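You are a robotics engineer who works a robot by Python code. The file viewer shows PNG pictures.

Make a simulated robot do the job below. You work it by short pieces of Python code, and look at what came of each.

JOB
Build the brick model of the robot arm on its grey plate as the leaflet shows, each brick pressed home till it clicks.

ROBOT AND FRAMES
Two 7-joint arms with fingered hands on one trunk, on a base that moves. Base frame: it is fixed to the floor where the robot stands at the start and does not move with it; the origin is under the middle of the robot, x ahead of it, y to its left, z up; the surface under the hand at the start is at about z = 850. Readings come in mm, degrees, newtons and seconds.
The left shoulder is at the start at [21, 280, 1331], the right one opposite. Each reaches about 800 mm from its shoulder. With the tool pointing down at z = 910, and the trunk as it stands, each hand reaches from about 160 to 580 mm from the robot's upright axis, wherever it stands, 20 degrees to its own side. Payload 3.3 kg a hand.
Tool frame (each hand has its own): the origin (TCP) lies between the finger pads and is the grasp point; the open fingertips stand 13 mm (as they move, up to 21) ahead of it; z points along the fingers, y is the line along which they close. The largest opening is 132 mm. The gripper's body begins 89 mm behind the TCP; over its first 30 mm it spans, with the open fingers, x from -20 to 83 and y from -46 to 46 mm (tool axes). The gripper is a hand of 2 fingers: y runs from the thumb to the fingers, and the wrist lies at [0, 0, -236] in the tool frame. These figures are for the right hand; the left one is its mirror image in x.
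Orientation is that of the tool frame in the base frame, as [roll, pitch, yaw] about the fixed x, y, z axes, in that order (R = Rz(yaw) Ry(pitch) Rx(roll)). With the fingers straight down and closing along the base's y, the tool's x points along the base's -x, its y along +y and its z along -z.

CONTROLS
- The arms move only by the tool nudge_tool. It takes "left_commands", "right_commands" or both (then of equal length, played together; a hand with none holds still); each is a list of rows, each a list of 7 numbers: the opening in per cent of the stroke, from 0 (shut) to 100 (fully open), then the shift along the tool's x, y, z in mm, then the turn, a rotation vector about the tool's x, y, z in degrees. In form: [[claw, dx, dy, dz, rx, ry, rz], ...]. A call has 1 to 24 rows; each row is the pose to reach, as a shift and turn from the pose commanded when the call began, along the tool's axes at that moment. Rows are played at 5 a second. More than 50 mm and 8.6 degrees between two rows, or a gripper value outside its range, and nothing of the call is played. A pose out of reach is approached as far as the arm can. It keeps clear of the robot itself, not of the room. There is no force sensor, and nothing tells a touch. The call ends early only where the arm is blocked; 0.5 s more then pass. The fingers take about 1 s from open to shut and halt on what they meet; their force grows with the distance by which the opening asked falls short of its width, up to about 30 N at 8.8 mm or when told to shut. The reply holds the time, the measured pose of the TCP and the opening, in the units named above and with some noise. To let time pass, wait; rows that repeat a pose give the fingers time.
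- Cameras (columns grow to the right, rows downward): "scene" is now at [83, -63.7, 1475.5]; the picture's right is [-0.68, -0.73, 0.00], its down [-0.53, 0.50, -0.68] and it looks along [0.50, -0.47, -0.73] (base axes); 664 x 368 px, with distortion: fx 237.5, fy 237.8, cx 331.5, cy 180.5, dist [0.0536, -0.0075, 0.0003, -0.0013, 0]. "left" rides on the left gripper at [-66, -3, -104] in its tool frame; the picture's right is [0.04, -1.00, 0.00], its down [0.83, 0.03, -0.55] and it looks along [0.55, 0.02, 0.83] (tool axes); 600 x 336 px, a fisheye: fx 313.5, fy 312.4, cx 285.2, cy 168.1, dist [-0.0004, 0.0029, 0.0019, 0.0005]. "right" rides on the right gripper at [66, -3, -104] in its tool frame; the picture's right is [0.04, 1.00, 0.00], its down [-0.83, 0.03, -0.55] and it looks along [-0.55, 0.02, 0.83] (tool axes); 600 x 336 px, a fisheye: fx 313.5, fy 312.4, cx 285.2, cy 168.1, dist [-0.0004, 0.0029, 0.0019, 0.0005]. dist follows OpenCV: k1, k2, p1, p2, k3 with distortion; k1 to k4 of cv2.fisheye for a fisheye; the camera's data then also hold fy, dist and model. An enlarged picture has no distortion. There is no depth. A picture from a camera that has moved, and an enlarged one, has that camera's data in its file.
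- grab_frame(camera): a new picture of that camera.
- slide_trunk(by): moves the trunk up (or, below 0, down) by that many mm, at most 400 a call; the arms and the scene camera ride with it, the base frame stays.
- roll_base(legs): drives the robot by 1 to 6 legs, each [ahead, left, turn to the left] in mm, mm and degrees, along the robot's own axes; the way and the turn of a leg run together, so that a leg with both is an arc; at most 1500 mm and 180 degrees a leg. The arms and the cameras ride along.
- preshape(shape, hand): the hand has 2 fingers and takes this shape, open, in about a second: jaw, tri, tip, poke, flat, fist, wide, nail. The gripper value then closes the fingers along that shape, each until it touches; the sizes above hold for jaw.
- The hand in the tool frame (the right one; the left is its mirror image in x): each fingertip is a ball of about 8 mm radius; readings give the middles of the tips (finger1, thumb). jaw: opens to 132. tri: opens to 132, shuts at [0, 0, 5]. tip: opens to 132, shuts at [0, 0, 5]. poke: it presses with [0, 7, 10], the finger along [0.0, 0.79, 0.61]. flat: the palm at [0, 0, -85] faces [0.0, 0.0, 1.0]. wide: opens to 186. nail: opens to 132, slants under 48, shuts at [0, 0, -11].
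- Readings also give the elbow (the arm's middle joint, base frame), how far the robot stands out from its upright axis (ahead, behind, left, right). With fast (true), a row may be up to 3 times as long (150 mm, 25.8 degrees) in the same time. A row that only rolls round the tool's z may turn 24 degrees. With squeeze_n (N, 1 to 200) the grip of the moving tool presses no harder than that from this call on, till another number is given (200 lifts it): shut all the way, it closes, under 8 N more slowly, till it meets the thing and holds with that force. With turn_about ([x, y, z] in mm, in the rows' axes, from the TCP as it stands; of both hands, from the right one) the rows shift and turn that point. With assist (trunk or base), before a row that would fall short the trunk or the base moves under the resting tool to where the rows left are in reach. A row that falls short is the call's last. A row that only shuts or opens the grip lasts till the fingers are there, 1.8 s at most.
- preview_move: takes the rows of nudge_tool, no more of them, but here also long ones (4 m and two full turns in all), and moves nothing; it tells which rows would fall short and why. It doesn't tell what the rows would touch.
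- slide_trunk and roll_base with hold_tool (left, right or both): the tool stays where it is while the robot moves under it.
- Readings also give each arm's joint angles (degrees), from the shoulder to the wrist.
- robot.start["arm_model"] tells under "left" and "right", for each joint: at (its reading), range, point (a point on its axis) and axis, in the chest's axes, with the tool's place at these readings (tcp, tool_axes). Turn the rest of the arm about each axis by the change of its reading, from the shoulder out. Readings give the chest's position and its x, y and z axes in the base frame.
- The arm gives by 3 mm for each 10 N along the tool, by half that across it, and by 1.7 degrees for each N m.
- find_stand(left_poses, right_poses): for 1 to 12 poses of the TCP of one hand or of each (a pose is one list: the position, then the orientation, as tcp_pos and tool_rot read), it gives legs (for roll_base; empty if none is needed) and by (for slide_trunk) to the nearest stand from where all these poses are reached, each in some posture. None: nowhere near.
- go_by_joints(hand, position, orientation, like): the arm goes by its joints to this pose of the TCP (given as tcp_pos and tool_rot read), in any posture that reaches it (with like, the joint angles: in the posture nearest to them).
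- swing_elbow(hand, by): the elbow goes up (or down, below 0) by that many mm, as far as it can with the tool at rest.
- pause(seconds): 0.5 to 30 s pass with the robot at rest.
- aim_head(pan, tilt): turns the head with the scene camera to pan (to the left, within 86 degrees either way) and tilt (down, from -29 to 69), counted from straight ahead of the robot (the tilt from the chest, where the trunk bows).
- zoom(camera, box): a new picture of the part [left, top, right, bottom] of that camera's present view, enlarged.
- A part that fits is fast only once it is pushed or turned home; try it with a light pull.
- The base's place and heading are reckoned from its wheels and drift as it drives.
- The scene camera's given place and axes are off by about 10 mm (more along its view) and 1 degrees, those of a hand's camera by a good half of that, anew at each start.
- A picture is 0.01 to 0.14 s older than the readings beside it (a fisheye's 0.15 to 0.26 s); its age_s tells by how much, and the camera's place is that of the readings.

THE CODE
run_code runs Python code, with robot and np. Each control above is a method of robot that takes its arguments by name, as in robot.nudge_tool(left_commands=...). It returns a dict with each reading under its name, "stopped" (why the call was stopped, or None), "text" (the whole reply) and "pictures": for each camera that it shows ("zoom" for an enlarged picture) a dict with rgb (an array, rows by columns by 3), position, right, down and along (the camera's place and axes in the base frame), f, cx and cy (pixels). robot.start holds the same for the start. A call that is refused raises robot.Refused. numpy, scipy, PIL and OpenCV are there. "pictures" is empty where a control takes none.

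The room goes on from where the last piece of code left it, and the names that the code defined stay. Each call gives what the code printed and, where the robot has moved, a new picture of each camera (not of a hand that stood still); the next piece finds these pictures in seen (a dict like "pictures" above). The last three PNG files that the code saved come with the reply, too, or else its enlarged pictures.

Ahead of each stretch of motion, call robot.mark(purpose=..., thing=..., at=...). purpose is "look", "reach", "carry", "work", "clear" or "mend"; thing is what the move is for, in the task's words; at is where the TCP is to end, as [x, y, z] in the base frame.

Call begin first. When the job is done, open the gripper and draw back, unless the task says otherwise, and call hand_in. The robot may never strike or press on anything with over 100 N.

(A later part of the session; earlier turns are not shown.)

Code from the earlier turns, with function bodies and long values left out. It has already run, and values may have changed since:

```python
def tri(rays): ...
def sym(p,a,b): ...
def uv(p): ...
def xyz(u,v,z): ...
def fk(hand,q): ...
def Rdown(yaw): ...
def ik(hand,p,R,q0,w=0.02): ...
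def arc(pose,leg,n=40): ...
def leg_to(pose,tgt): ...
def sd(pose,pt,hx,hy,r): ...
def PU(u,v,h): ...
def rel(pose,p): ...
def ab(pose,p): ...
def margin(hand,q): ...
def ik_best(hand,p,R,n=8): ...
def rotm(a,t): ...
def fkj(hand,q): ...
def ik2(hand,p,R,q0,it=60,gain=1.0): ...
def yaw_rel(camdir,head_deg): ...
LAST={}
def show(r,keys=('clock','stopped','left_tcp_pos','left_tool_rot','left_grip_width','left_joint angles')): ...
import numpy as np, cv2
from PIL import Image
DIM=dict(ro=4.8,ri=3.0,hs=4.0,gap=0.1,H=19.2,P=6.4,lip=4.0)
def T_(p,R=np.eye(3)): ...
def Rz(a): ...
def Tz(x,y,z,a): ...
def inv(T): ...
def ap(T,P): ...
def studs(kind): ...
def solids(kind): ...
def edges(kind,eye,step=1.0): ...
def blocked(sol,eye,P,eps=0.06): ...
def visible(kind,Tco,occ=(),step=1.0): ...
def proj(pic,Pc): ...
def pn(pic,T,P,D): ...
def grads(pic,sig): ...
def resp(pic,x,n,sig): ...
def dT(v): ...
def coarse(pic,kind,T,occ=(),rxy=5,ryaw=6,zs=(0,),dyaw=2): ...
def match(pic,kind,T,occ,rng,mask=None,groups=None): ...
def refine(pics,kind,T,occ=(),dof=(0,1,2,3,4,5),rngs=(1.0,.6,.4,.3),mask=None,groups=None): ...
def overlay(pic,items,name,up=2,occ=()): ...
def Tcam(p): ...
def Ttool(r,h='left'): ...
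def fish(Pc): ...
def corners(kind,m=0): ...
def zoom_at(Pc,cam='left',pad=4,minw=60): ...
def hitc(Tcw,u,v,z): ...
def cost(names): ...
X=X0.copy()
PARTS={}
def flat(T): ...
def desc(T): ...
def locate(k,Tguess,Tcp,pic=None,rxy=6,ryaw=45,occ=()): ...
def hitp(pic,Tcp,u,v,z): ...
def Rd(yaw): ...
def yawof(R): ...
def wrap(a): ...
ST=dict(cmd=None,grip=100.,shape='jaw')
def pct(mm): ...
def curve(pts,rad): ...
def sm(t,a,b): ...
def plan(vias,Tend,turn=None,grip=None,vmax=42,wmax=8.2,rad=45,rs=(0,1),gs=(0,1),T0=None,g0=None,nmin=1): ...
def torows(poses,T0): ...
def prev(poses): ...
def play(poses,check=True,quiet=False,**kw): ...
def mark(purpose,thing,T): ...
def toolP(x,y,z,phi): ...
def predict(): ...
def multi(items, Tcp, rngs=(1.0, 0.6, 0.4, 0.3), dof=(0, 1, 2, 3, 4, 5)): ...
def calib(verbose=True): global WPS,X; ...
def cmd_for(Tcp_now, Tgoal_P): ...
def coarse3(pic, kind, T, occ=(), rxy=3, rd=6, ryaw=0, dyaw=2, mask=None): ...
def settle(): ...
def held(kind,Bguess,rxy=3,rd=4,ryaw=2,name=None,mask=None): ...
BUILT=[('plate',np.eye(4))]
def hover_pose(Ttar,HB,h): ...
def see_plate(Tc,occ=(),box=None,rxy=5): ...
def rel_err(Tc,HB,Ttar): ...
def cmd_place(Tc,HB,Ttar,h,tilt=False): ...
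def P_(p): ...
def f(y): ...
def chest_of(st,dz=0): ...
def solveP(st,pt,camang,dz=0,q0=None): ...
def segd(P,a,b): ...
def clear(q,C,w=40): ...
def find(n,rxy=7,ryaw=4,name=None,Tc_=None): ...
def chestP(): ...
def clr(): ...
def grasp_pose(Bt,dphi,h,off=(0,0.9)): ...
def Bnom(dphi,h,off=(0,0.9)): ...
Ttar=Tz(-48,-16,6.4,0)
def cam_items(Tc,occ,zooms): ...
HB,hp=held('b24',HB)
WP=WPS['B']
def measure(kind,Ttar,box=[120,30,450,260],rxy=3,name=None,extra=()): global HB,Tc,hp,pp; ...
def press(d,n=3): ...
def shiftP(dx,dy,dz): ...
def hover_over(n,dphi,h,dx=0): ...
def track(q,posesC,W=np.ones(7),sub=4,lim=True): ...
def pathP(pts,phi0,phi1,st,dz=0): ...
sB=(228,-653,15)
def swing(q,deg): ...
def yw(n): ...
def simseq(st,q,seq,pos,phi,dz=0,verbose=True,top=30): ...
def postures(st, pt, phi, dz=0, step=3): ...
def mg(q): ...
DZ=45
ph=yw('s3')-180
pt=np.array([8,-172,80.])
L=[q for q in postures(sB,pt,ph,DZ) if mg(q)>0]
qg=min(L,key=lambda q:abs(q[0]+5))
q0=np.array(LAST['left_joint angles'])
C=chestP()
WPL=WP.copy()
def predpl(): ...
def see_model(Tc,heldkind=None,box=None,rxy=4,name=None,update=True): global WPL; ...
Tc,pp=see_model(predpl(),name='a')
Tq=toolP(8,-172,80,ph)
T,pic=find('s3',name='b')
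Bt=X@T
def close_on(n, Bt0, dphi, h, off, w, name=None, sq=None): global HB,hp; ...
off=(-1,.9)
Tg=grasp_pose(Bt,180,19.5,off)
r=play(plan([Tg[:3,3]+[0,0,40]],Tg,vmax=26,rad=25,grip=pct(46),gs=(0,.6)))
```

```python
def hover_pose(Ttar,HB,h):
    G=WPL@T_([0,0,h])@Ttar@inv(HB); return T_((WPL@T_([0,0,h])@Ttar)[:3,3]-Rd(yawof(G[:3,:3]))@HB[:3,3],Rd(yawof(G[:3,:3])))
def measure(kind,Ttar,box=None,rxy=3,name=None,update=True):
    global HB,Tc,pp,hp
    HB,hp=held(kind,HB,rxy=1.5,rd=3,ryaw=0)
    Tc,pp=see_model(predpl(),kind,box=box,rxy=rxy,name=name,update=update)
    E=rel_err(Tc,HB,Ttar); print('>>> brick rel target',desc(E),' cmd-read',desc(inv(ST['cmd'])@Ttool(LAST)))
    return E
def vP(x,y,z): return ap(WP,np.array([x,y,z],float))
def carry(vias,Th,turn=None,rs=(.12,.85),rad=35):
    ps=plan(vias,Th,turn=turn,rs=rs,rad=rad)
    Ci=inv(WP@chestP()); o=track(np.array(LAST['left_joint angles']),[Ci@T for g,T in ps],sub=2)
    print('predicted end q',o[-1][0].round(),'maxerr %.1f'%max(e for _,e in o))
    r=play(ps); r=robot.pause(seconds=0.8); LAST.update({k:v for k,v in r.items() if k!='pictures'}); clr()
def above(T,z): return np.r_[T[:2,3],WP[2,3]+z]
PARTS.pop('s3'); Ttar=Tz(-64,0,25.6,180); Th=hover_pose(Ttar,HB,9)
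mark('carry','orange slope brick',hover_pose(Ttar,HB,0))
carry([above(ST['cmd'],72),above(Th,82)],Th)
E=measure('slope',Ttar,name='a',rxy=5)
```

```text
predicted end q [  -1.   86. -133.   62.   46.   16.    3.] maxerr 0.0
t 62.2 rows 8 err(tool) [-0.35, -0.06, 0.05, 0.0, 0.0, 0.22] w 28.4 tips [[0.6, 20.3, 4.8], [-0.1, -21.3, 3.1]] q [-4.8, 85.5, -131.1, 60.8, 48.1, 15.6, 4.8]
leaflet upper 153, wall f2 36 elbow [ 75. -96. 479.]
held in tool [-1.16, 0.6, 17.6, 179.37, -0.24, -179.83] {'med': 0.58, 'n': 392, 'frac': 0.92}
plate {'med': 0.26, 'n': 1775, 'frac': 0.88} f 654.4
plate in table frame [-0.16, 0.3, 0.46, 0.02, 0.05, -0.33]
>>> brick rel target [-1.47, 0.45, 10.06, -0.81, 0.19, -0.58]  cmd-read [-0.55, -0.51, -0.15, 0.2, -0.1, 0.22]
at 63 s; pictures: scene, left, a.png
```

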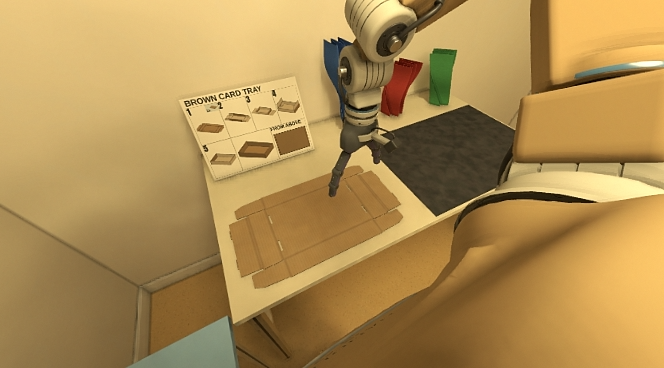

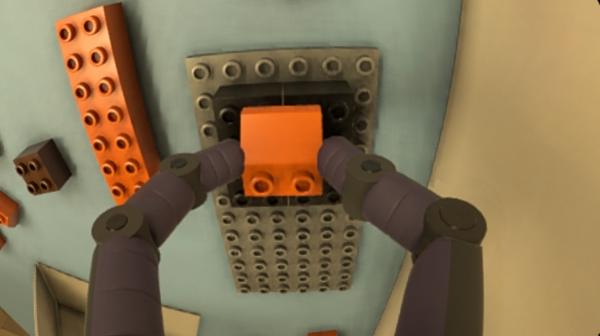

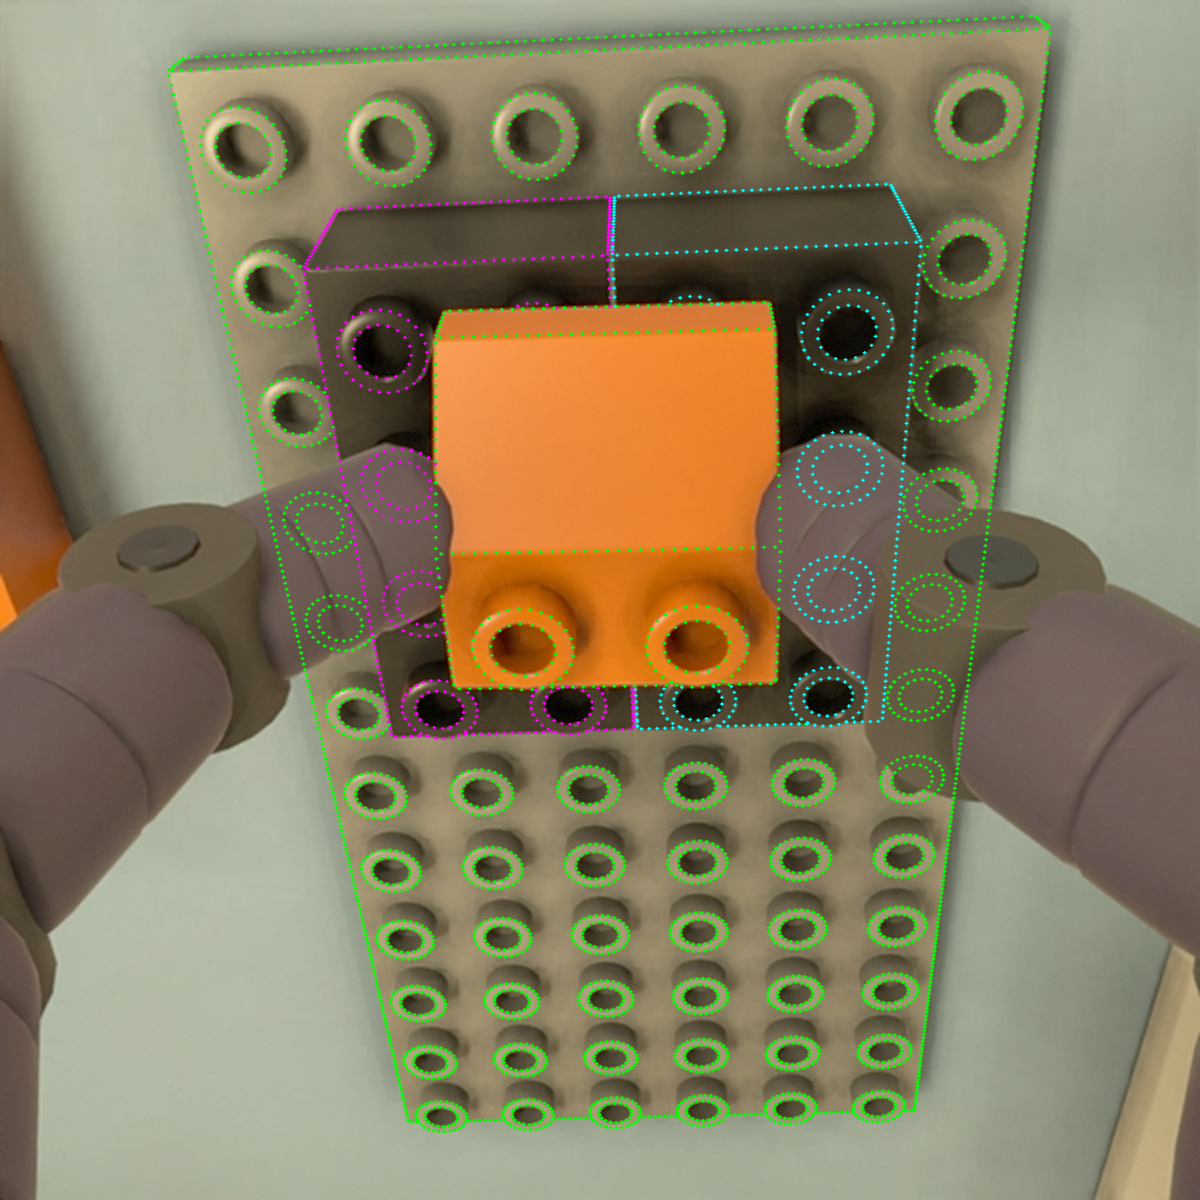

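```python
def lower(kind,Ttar,hs,name=None,bias=0.3):
    # bias: a held part reads about 0.3 mm farther from the camera than it is
    d=(inv(Tc)@inv(X))[:3,0]; Tb=T_(np.r_[d[:2]*bias,0])@Ttar
    r=play([(ST['grip'],cmd_place(Tc,HB,Tb,h)) for h in hs],check=False); settle(); return measure(kind,Ttar,name=name)
E=lower('slope',Ttar,[6.5,3.2])
```

```text
t 63.8 rows 2 err(tool) [-0.79, -0.1, 0.19, 0.1, -0.1, 0.1] w 28.3 tips [[0.6, 20.3, 4.8], [-0.1, -21.3, 3.1]] q [-6.3, 83.8, -130.8, 58.4, 49.0, 15.0, 7.4]
held in tool [-1.08, 0.64, 17.64, 179.31, -0.45, -179.73] {'med': 0.54, 'n': 388, 'frac': 0.91}
plate {'med': 0.27, 'n': 1806, 'frac': 0.9} f 640.8
plate in table frame [-0.33, -0.14, -0.32, -0.01, -0.01, -0.22]
>>> brick rel target [-0.35, -0.05, 3.68, -0.79, 0.33, -0.09]  cmd-read [-0.79, -0.1, 0.19, 0.1, -0.1, 0.1]
at 64 s; pictures: scene, left, 219_zoom.png, 220_zoom.png
```

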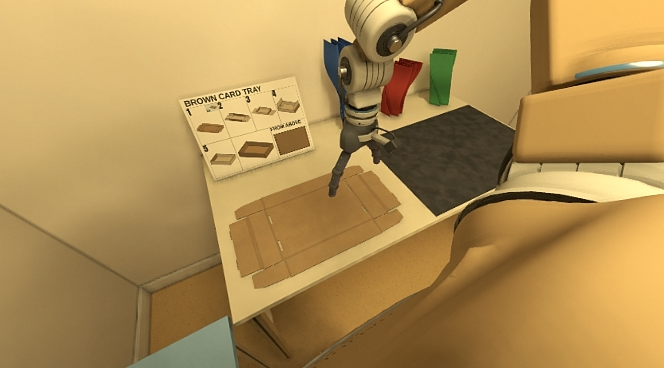

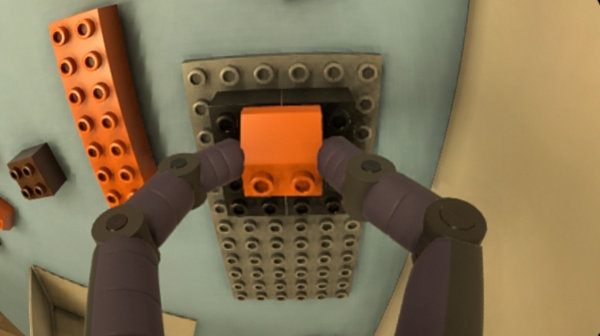

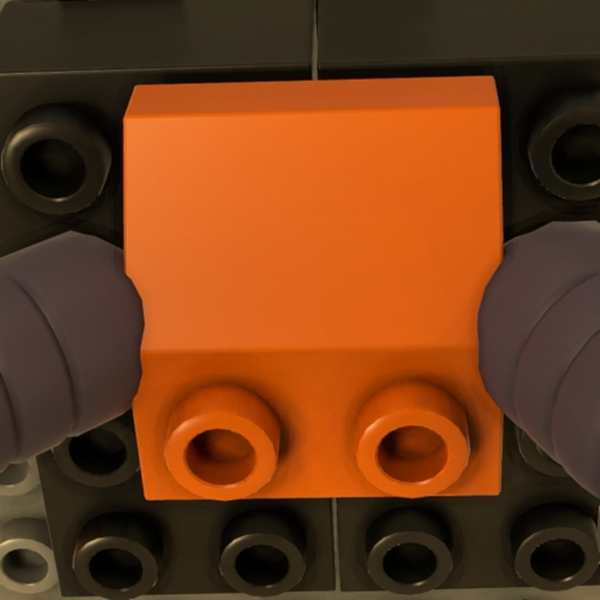

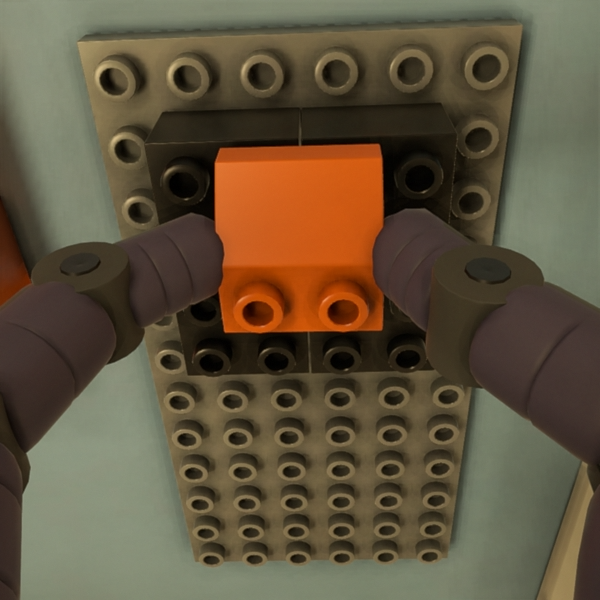

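```python
mark('work','orange slope brick',hover_pose(Ttar,HB,0))
press(10); E=measure('slope',Ttar)
```

```text
t 65.1 rows 3 err(tool) [-1.33, -0.85, -5.91, 0.2, -0.2, 0.2] w 28.9 tips [[0.8, 20.1, 4.1], [-0.1, -20.2, 2.8]] q [-11.8, 82.8, -124.0, 56.6, 47.8, 15.9, 7.3]
held in tool [-1.08, 1.06, 16.86, 179.6, -0.5, -179.55] {'med': 0.56, 'n': 400, 'frac': 0.94}
plate {'med': 0.27, 'n': 1802, 'frac': 0.9} f 633.8
plate in table frame [-0.94, 0.39, 0.13, 0.03, -0.03, -0.16]
>>> brick rel target [-0.35, -0.05, 0.13, -0.57, 0.27, -0.33]  cmd-read [-1.37, -0.94, -5.91, 0.2, -0.2, 0.1]
at 66 s; pictures: scene, left, 224_zoom.png, 225_zoom.png
```

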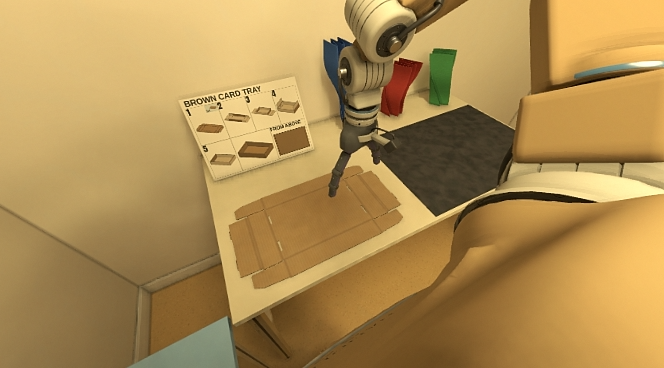

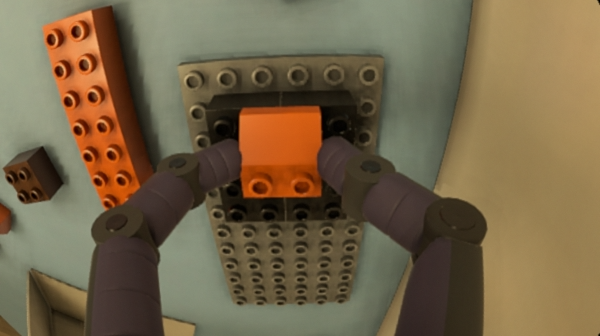

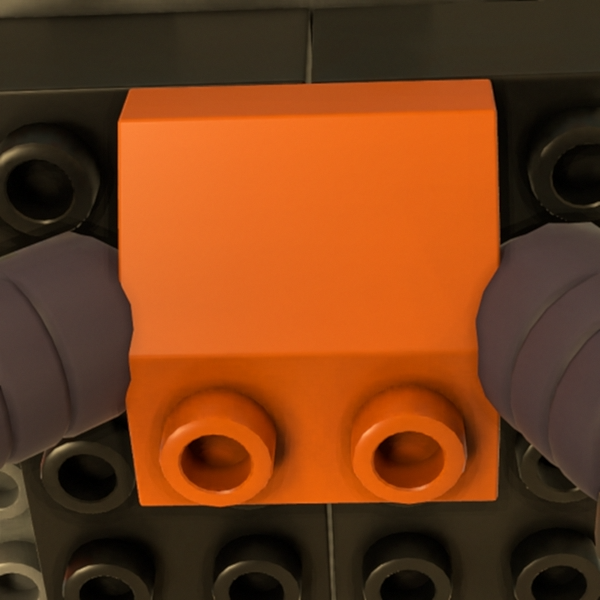

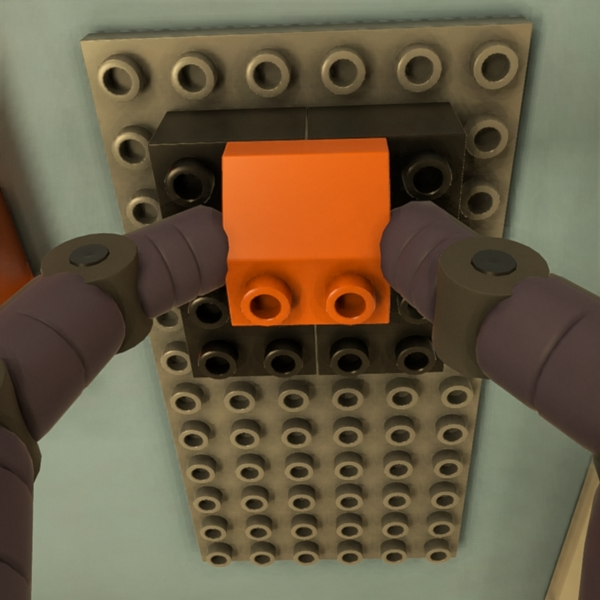

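```python
press(-7.6,2); E=measure('slope',Ttar,update=False)
def leave_plan(n,dphi,hh,w,dx=0,up=None,vias=(),turn=None,drop=1.5,wopen=46,zvia=None):
    T0=T_([0,0,-drop])@ST['cmd']; Th=hover_over(n,dphi,hh,dx); z0=(inv(WP)@T0)[2,3]
    up=z0+38 if up is None else up; zvia=hh+22 if zvia is None else zvia
    ps=[(ST['grip'],T0),(pct(wopen),T0)]+plan([above(T0,up)]+list(vias)+[above(Th,zvia)],Th,turn=turn,T0=T0,g0=pct(wopen),grip=pct(w),gs=(.3,.8),rs=(.15,.9),rad=30)
    Ci=inv(WP@chestP()); o=track(np.array(LAST['left_joint angles']),[Ci@T for g,T in ps],sub=2)
    print(n,'rows',len(ps),'predicted end q',o[-1][0].round(),'maxerr %.1f'%max(e for _,e in o),clear(o[-1][0],chestP()),'|',prev(ps).split('\n')[0])
    return ps
for n,dp in (('s2',0),('s1',180),('s2',180),('s1',0)): leave_plan(n,dp,48,46,up=84)
```

```text
t 66.6 rows 2 err(tool) [0.52, -0.34, 0.19, 0.2, -0.2, -0.0] w 29.0 tips [[0.8, 20.1, 4.1], [0.8, -21.3, 3.3]] q [-10.9, 84.1, -124.0, 58.9, 47.0, 15.8, 5.8]
held in tool [-1.21, 0.76, 17.56, 179.25, 0.09, -179.66] {'med': 0.57, 'n': 392, 'frac': 0.92}
plate {'med': 0.28, 'n': 1816, 'frac': 0.9} f 627.9
plate in table frame [0.5, 0.48, -0.15, 0.26, 0.73, 0.06]
>>> brick rel target [-0.26, -0.06, 0.27, -0.59, 0.34, -0.32]  cmd-read [0.48, -0.43, 0.29, 0.1, -0.3, -0.0]
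s2 rows 12 predicted end q [ -11.   82. -122.  125.   53.  -31.  -85.] maxerr 0.0 leaflet f2 44, wall upper 142 | every row is in reach
s1 rows 14 predicted end q [ -13.   69. -122.  133.   71.  -45.  -66.] maxerr 0.0 leaflet f2b 47, wall upper 169 | every row is in reach
s2 rows 25 predicted end q [  -4.   81. -131.  124.   55.  -32.   95.] maxerr 0.0 leaflet f1 45, wall upper 142 | every row is in reach
s1 rows 32 predicted end q [  -9.   67. -128.  133.   75.  -45.  113.] maxerr 0.0 leaflet f1b 48, wall upper 170 | every row is in reach
at 67 s; pictures: scene, 229_zoom.png, 230_zoom.png
```

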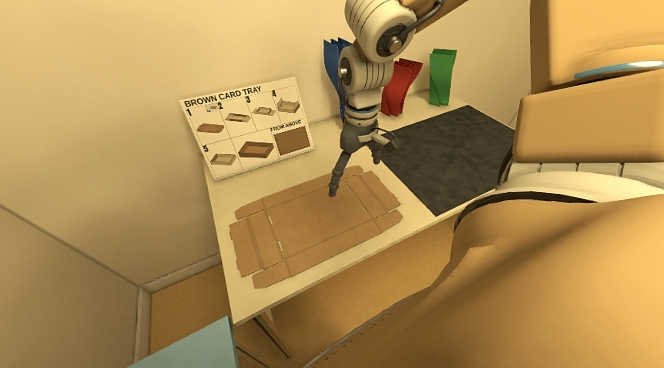

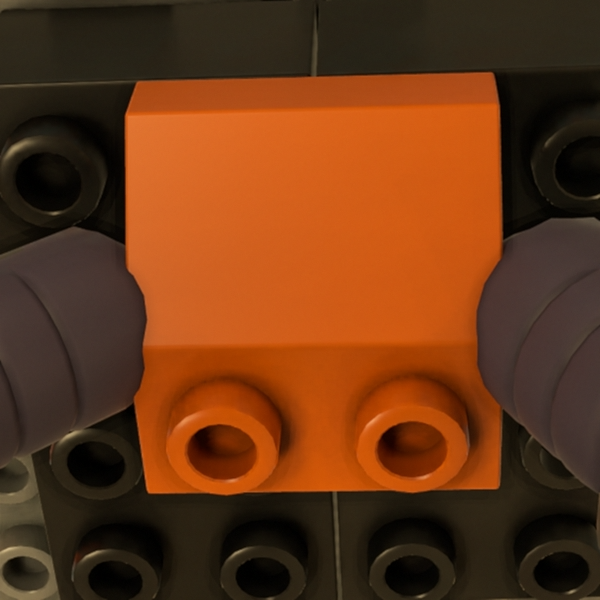

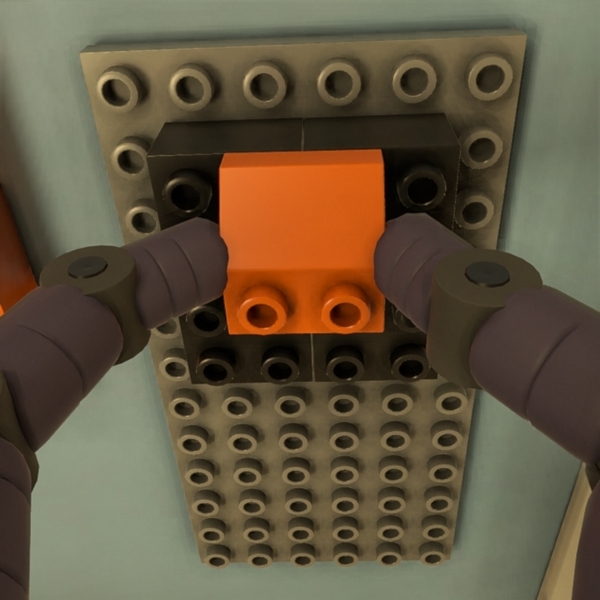

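```python
BUILT.append(('slope',Ttar.copy()))
def go_pick(n,dphi,h,off,w,ps,thing,name='a',hh_check=True):
    mark('reach',thing,hover_over(n,dphi,h))
    play(ps); settle(); clr()
    T,pic=find(n,rxy=5,ryaw=4,name='b'); Bt=X@T; print('in tool',desc(Bt)); return Bt
def release_and_go(n,dphi,thing,prevthing,hh=48,w=46,**kw):
    ps=leave_plan(n,dphi,hh,w,**kw)
    mark('clear',prevthing,ps[3][1]); play(ps[:2],check=False,quiet=True)
    mark('reach',thing,hover_over(n,dphi,19)); play(ps[2:]); settle(); clr()
    T,pic=find(n,rxy=5,ryaw=4,name='b'); Bt=X@T; print('in tool',desc(Bt)); return Bt
def take(n,Bt,dphi,h,off=(0,.6),w=46,name='a'):
    global HB,hp
    Tg=grasp_pose(Bt,dphi,h,off); k=PARTS[n][0]
    if np.linalg.norm((Tg[:3,3]-ST['cmd'][:3,3])[:2])>6: ps=plan([np.r_[Tg[:2,3],ST['cmd'][2,3]-4]],Tg,vmax=14,rad=8)
    else: ps=plan([],Tg,vmax=16)
    play(ps+[(0,Tg),(0,Tg)]); settle()
    HB,hp=held(k,Bnom(dphi,h-1.5,off),name=name); print('width',LAST['left_grip_width'])
Bt=release_and_go('s2',0,'orange slope brick','orange slope brick',up=84)
```

```text
s2 rows 12 predicted end q [ -11.   82. -122.  125.   53.  -31.  -85.] maxerr 0.0 leaflet f2 44, wall upper 142 | every row is in reach
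t 71.3 rows 10 err(tool) [0.58, -0.73, 0.12, -0.2, -0.2, -0.18] w 46.4 tips [[-0.5, 31.6, 5.1], [0.3, -31.0, 4.5]] q [-13.9, 82.7, -119.2, 123.9, 51.9, -30.4, -83.9]
leaflet f2 49, wall upper 144 elbow [  71. -107.  465.]
s2 [4.42, -262.65, -1.18, 0.0, 0.0, -40.78] moved [-2.7  0.6 -1.2] {'med': 0.55, 'n': 460, 'frac': 0.98}
in tool [-1.72, 1.06, 48.27, -179.8, 0.2, 0.35]
at 72 s; pictures: scene, left, b.png
```

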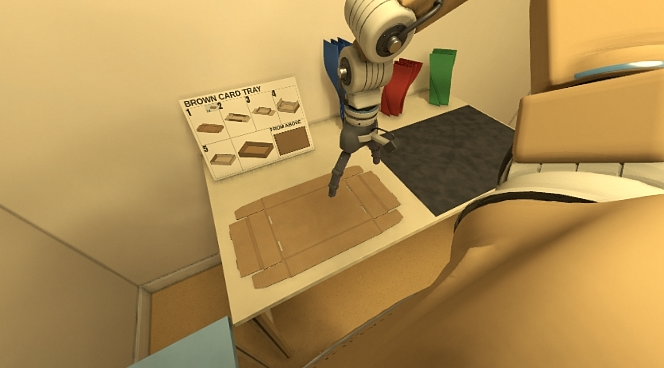

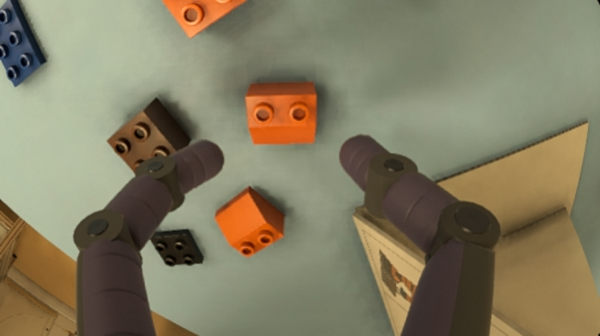

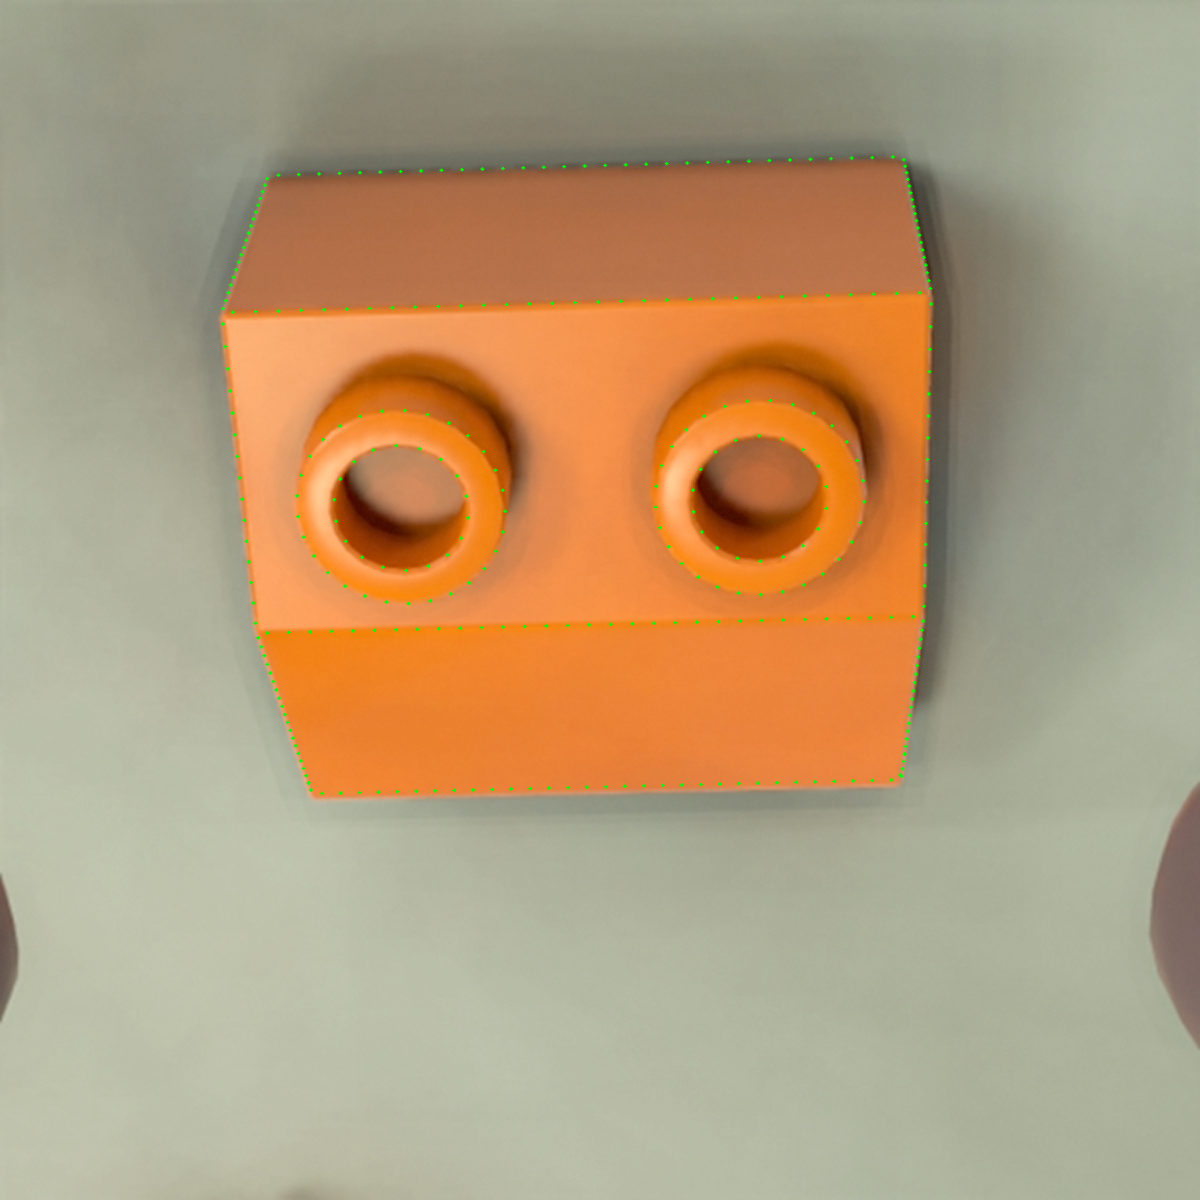

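```python
DIM['lip']=6.7
take('s2',Bt,0,19.8,off=(1,.6),name=None)
assert 24<LAST['left_grip_width']<32
PARTS.pop('s2'); Ttar=Tz(-32,0,25.6,0); Th=hover_pose(T_([6,0,0])@Ttar,HB,9)
mark('carry','orange slope brick',hover_pose(Ttar,HB,0))
carry([above(ST['cmd'],70),above(T_(WP[:3,0]*3)@Th,84)],Th,rad=28)
E=measure('slope',Ttar,name='a',rxy=5)
```

```text
t 74.0 rows 4 err(tool) [-0.22, 0.31, 0.65, -0.2, -0.1, -0.03] w 28.8 tips [[0.2, 21.5, 2.7], [0.1, -19.5, 3.7]] q [-12.5, 78.8, -117.5, 117.4, 47.5, -30.9, -79.0]
held in tool [0.9, 2.66, 17.12, -178.36, 0.74, 0.16] {'med': 0.46, 'n': 414, 'frac': 0.88}
width 28.8
predicted end q [  -5.   92. -114.   71.   30.   19.   -6.] maxerr 0.0
t 77.1 rows 10 err(tool) [-0.07, -0.31, -0.46, 0.1, -0.1, -0.19] w 28.8 tips [[0.2, 21.5, 2.7], [0.1, -19.5, 3.7]] q [-7.8, 92.1, -112.4, 70.9, 32.1, 18.2, -5.0]
leaflet fore 154, wall f2 33 elbow [ 87. -93. 509.]
held in tool [0.81, 2.76, 17.13, -178.72, 0.58, 0.24] {'med': 0.23, 'n': 425, 'frac': 0.9}
plate {'med': 0.23, 'n': 1519, 'frac': 0.85} f 586.2
plate in table frame [0.57, 0.32, -0.81, -0.07, 0.03, 0.2]
>>> brick rel target [4.32, 0.34, 10.15, 1.45, -0.51, -0.28]  cmd-read [-0.03, -0.22, -0.36, 0.1, -0.1, -0.19]
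at 78 s; pictures: scene, left, a.png
```

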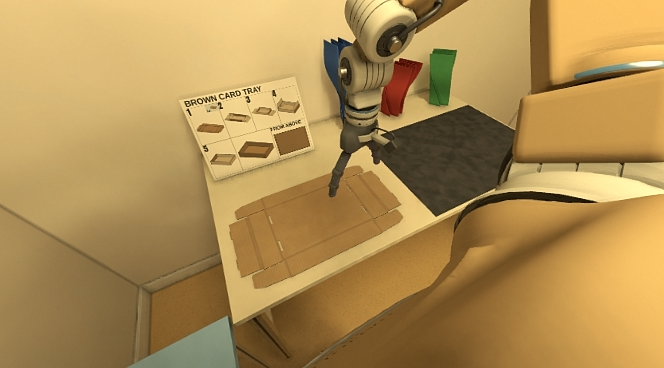

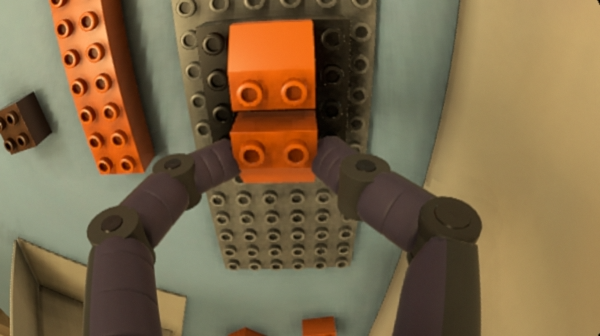

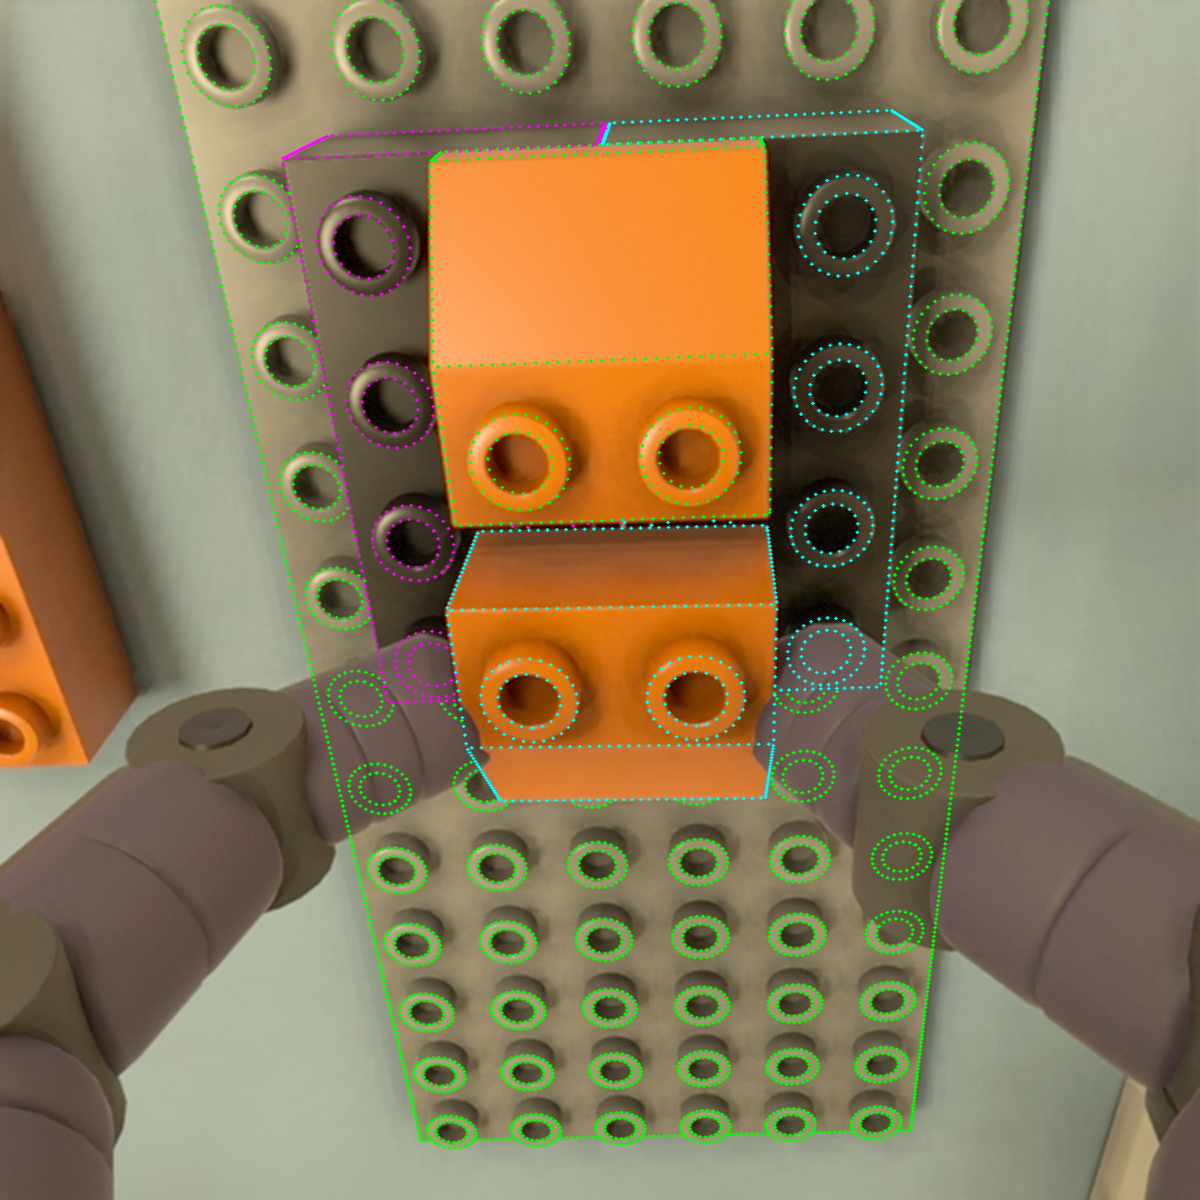

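```python
def measure(kind,Ttar,box=None,rxy=3,name=None,update=True):
    global HB,Tc,pp,hp
    Tc,pp=see_model(predpl(),kind,box=box,rxy=rxy,update=update)
    occ=[(k,T_(Tc[:3,2]*-.15)@Tc@T) for k,T in BUILT[1:]]
    T=inv(X)@HB; hp=zoom_at(ap(T,corners(kind,4)),minw=70); T=coarse3(hp,kind,T,occ,rxy=1.5,rd=3); T,info=refine(hp,kind,T,occ); HB=X@T; print('held in tool',desc(HB),info)
    if name:
        items=[(k,Tc@T2) for k,T2 in BUILT]+[(kind,T)]; Image.fromarray(np.hstack([overlay(pp,items,None,1.5),overlay(hp,items,None,1.5)])).save(name+'.png')
    E=rel_err(Tc,HB,Ttar); print('>>> brick rel target',desc(E),' cmd-read',desc(inv(ST['cmd'])@Ttool(LAST)))
    return E
def lower(kind,Ttar,hs,name='a',bias=0.3,tilt=False):
    d=(inv(Tc)@inv(X))[:3,0]; Tb=T_(np.r_[d[:2]*bias,0])@Ttar
    r=play([(ST['grip'],cmd_place(Tc,HB,Tb,h,tilt)) for h in hs],check=False); settle(); return measure(kind,Ttar,name=name)
E=lower('slope',Ttar,[8,5.5,3.2],tilt=True,bias=.5)
```

```text
t 78.8 rows 3 err(tool) [0.41, 0.55, -2.56, -0.05, 0.11, 0.19] w 28.9 tips [[-0.1, 22.6, 4.6], [0.4, -18.9, 3.7]] q [-8.3, 89.6, -113.0, 66.1, 33.1, 21.2, -2.6]
plate {'med': 0.24, 'n': 1682, 'frac': 0.86} f 569.3
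plate in table frame [1.51, -0.7, 1.09, 0.01, 0.02, 0.04]
held in tool [0.93, 2.79, 16.92, -178.72, 0.75, 0.2] {'med': 0.36, 'n': 351, 'frac': 0.9}
>>> brick rel target [0.24, 0.13, 3.73, -0.23, -0.37, -0.15]  cmd-read [0.45, 0.64, -2.56, -0.05, 0.11, 0.19]
at 79 s; pictures: scene, left, a.png
```

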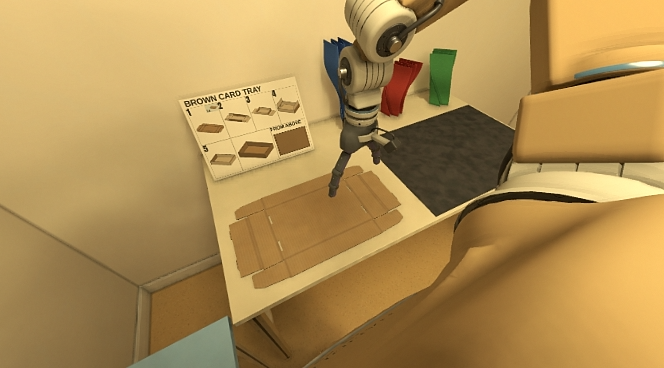

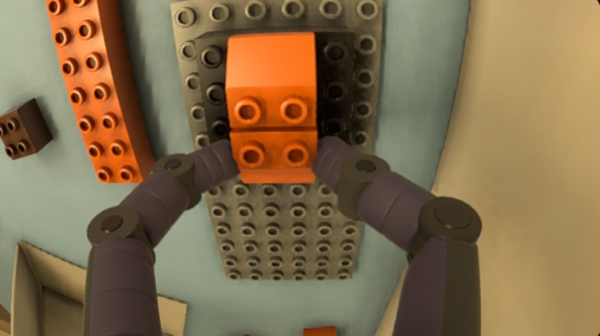

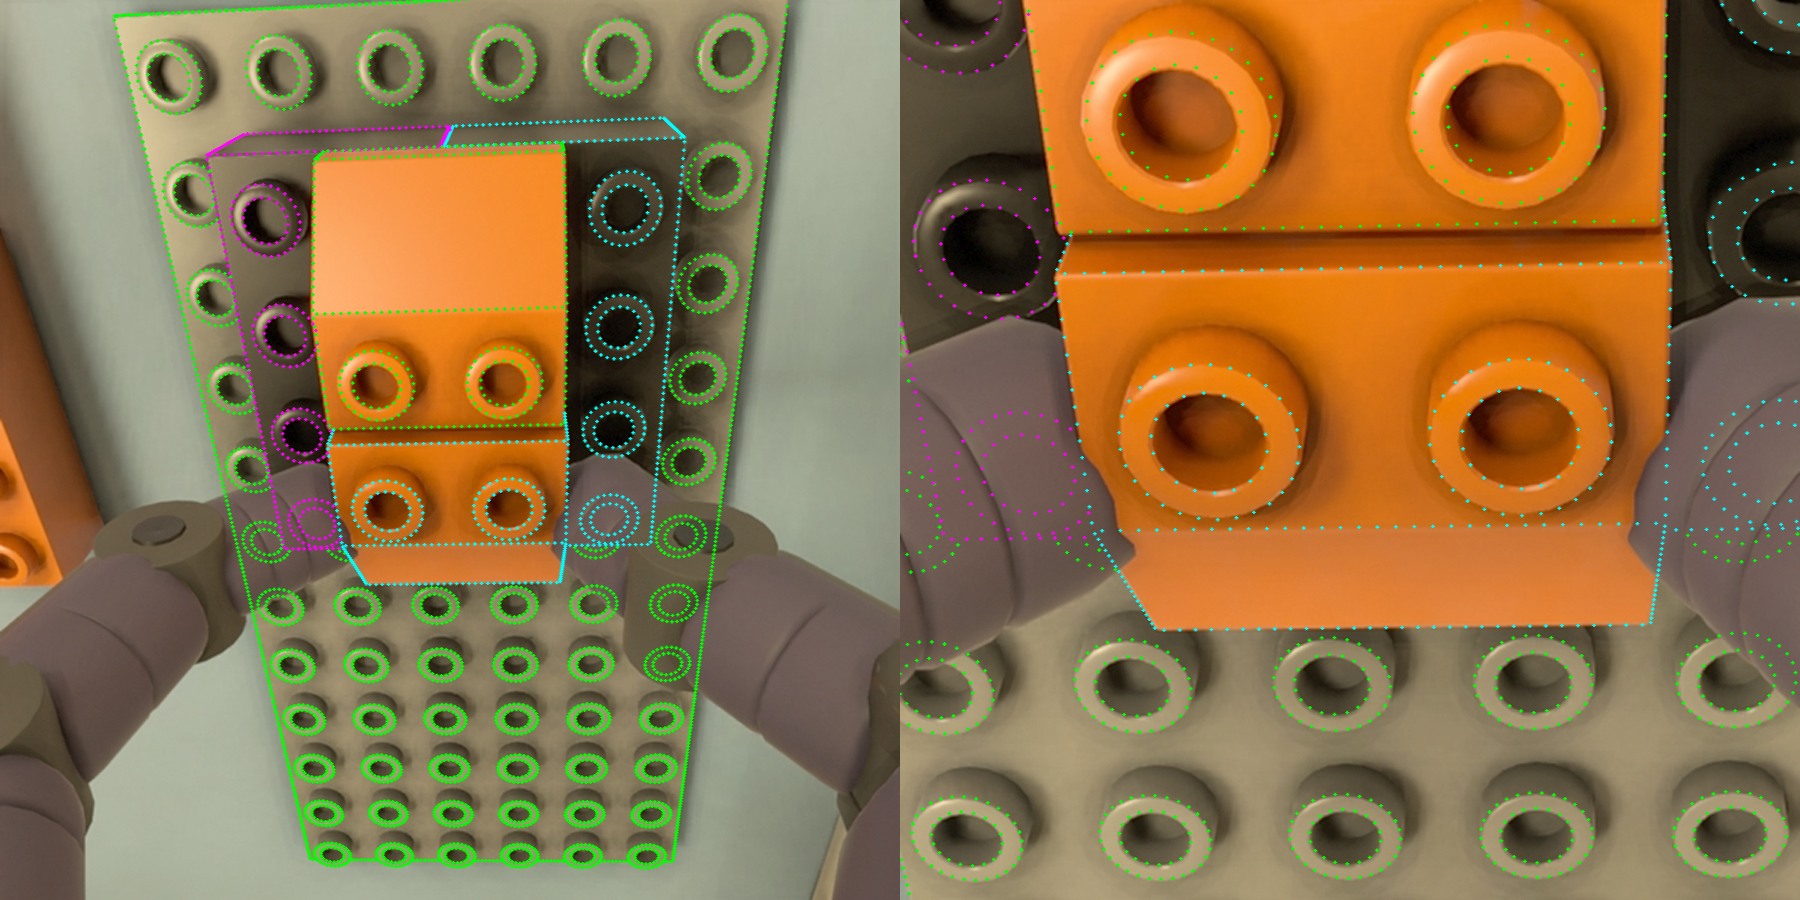

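```python
def home(kind,Ttar,thing,d=10,pull=1.5):
    mark('work',thing,hover_pose(Ttar,HB,0)); h0=E[2,3]
    press(d); E2=measure(kind,Ttar,name='a')
    if E2[2,3]<0.55 and abs(desc(E2)[3])<1.2 and abs(desc(E2)[4])<1.2:
        press(-(d-h0+0.3+pull),2); E2=measure(kind,Ttar,update=False,name='b'); print('PULLED')
    else: print('NOT HOME YET')
    return E2
E=home('slope',Ttar,'orange slope brick')
```

```text
t 80.2 rows 3 err(tool) [0.22, 0.85, -7.66, 0.35, -0.09, 0.18] w 29.2 tips [[0.6, 23.5, 3.8], [0.1, -18.6, 2.4]] q [-8.5, 88.5, -112.9, 64.6, 33.3, 21.2, -2.0]
plate {'med': 0.24, 'n': 1709, 'frac': 0.88} f 551.1
plate in table frame [1.24, -0.97, -0.39, 0.05, 0.04, 0.13]
held in tool [0.96, 3.13, 16.3, -179.27, 0.97, 0.14] {'med': 0.37, 'n': 347, 'frac': 0.91}
>>> brick rel target [0.24, 0.14, 0.8, -0.42, -0.51, -0.18]  cmd-read [0.13, 0.88, -7.55, 0.35, 0.01, 0.18]
NOT HOME YET
at 81 s; pictures: scene, left, a.png
```

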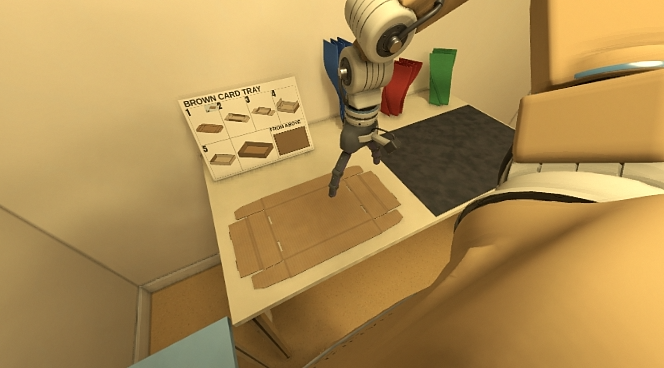

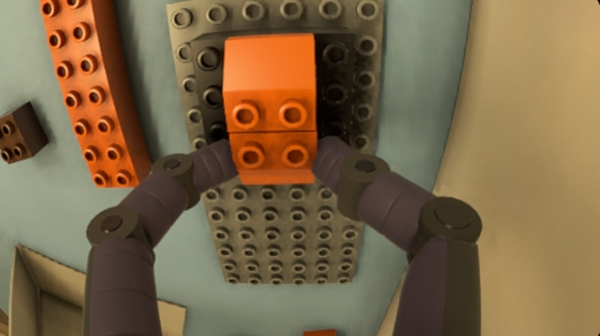

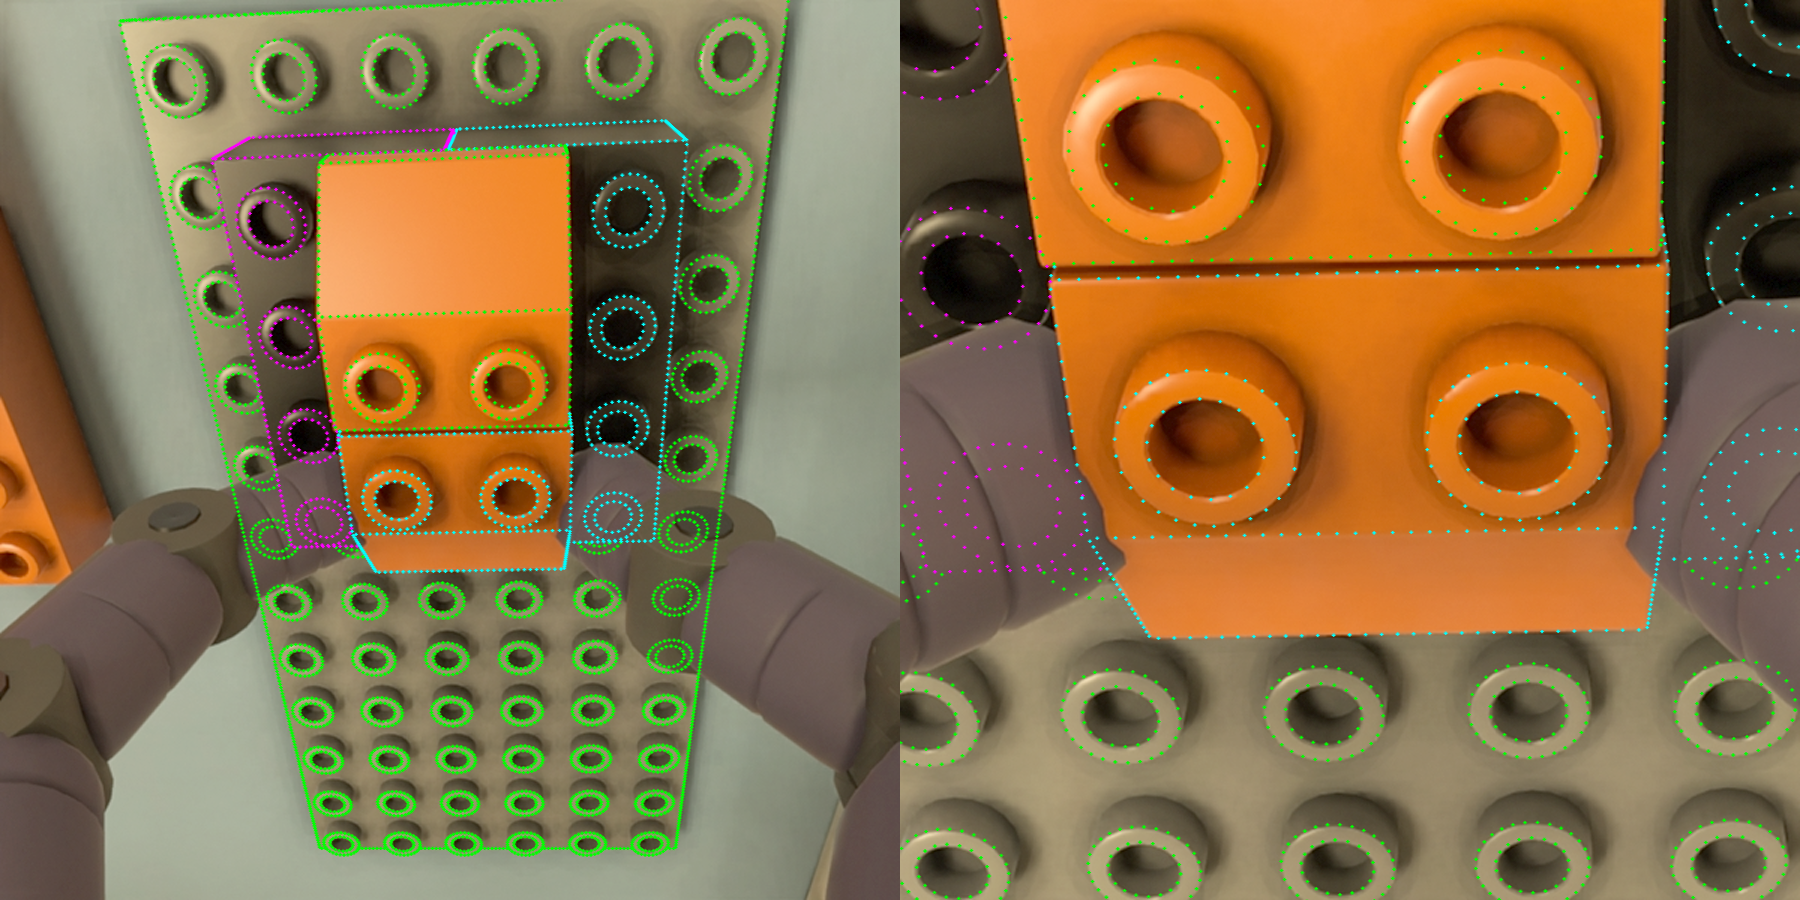

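```python
pc=zoom_at(np.vstack([ap(Tc@BUILT[-1][1],corners('slope',3)),ap(inv(X)@HB,corners('slope',3))]))
Ta=Tc@BUILT[-1][1]; Tb=inv(X)@HB
Ta,i1=refine(pc,'slope',Ta,[('slope',Tb)],dof=(0,1,2,5)); Tb2,i2=refine(pc,'slope',Tc@Ttar,[('slope',Ta)],dof=(0,1,2,5))
print(desc(inv(Tc)@Ta),desc(inv(Tc)@Tb2),i1,i2)
overlay(pc,[('slope',Ta),('slope',Ta@Tz(-32,0,0,180))],'a')
# pixel-centre convention: compare the plate in enlargements of different strength
for box in ([130,0,430,336],[200,170,380,300],[230,180,330,260]):
    p_=robot.zoom(camera='left',box=box)['pictures']['zoom']; T_1,inf=refine(p_,'plate',Tc,[(k,Tc@T) for k,T in BUILT[1:]]+[('slope',Tb)],dof=(0,1))
    print(p_['f'],desc(inv(Tc)@T_1)[:2],inf)
```

```text
[-63.98, -0.08, 26.06, 0.0, 0.0, 179.52] [-32.13, 0.25, 26.55, -0.0, 0.0, -0.2] {'med': 0.33, 'n': 429, 'frac': 0.99} {'med': 0.34, 'n': 361, 'frac': 0.94}
455.6 [-0.03, -0.03] {'med': 0.27, 'n': 1709, 'frac': 0.85}
952.4 [0.07, 0.02] {'med': 0.24, 'n': 1225, 'frac': 0.88}
1809.9 [0.17, 0.05] {'med': 0.43, 'n': 550, 'frac': 0.98}
at 81 s; pictures: a.png
```

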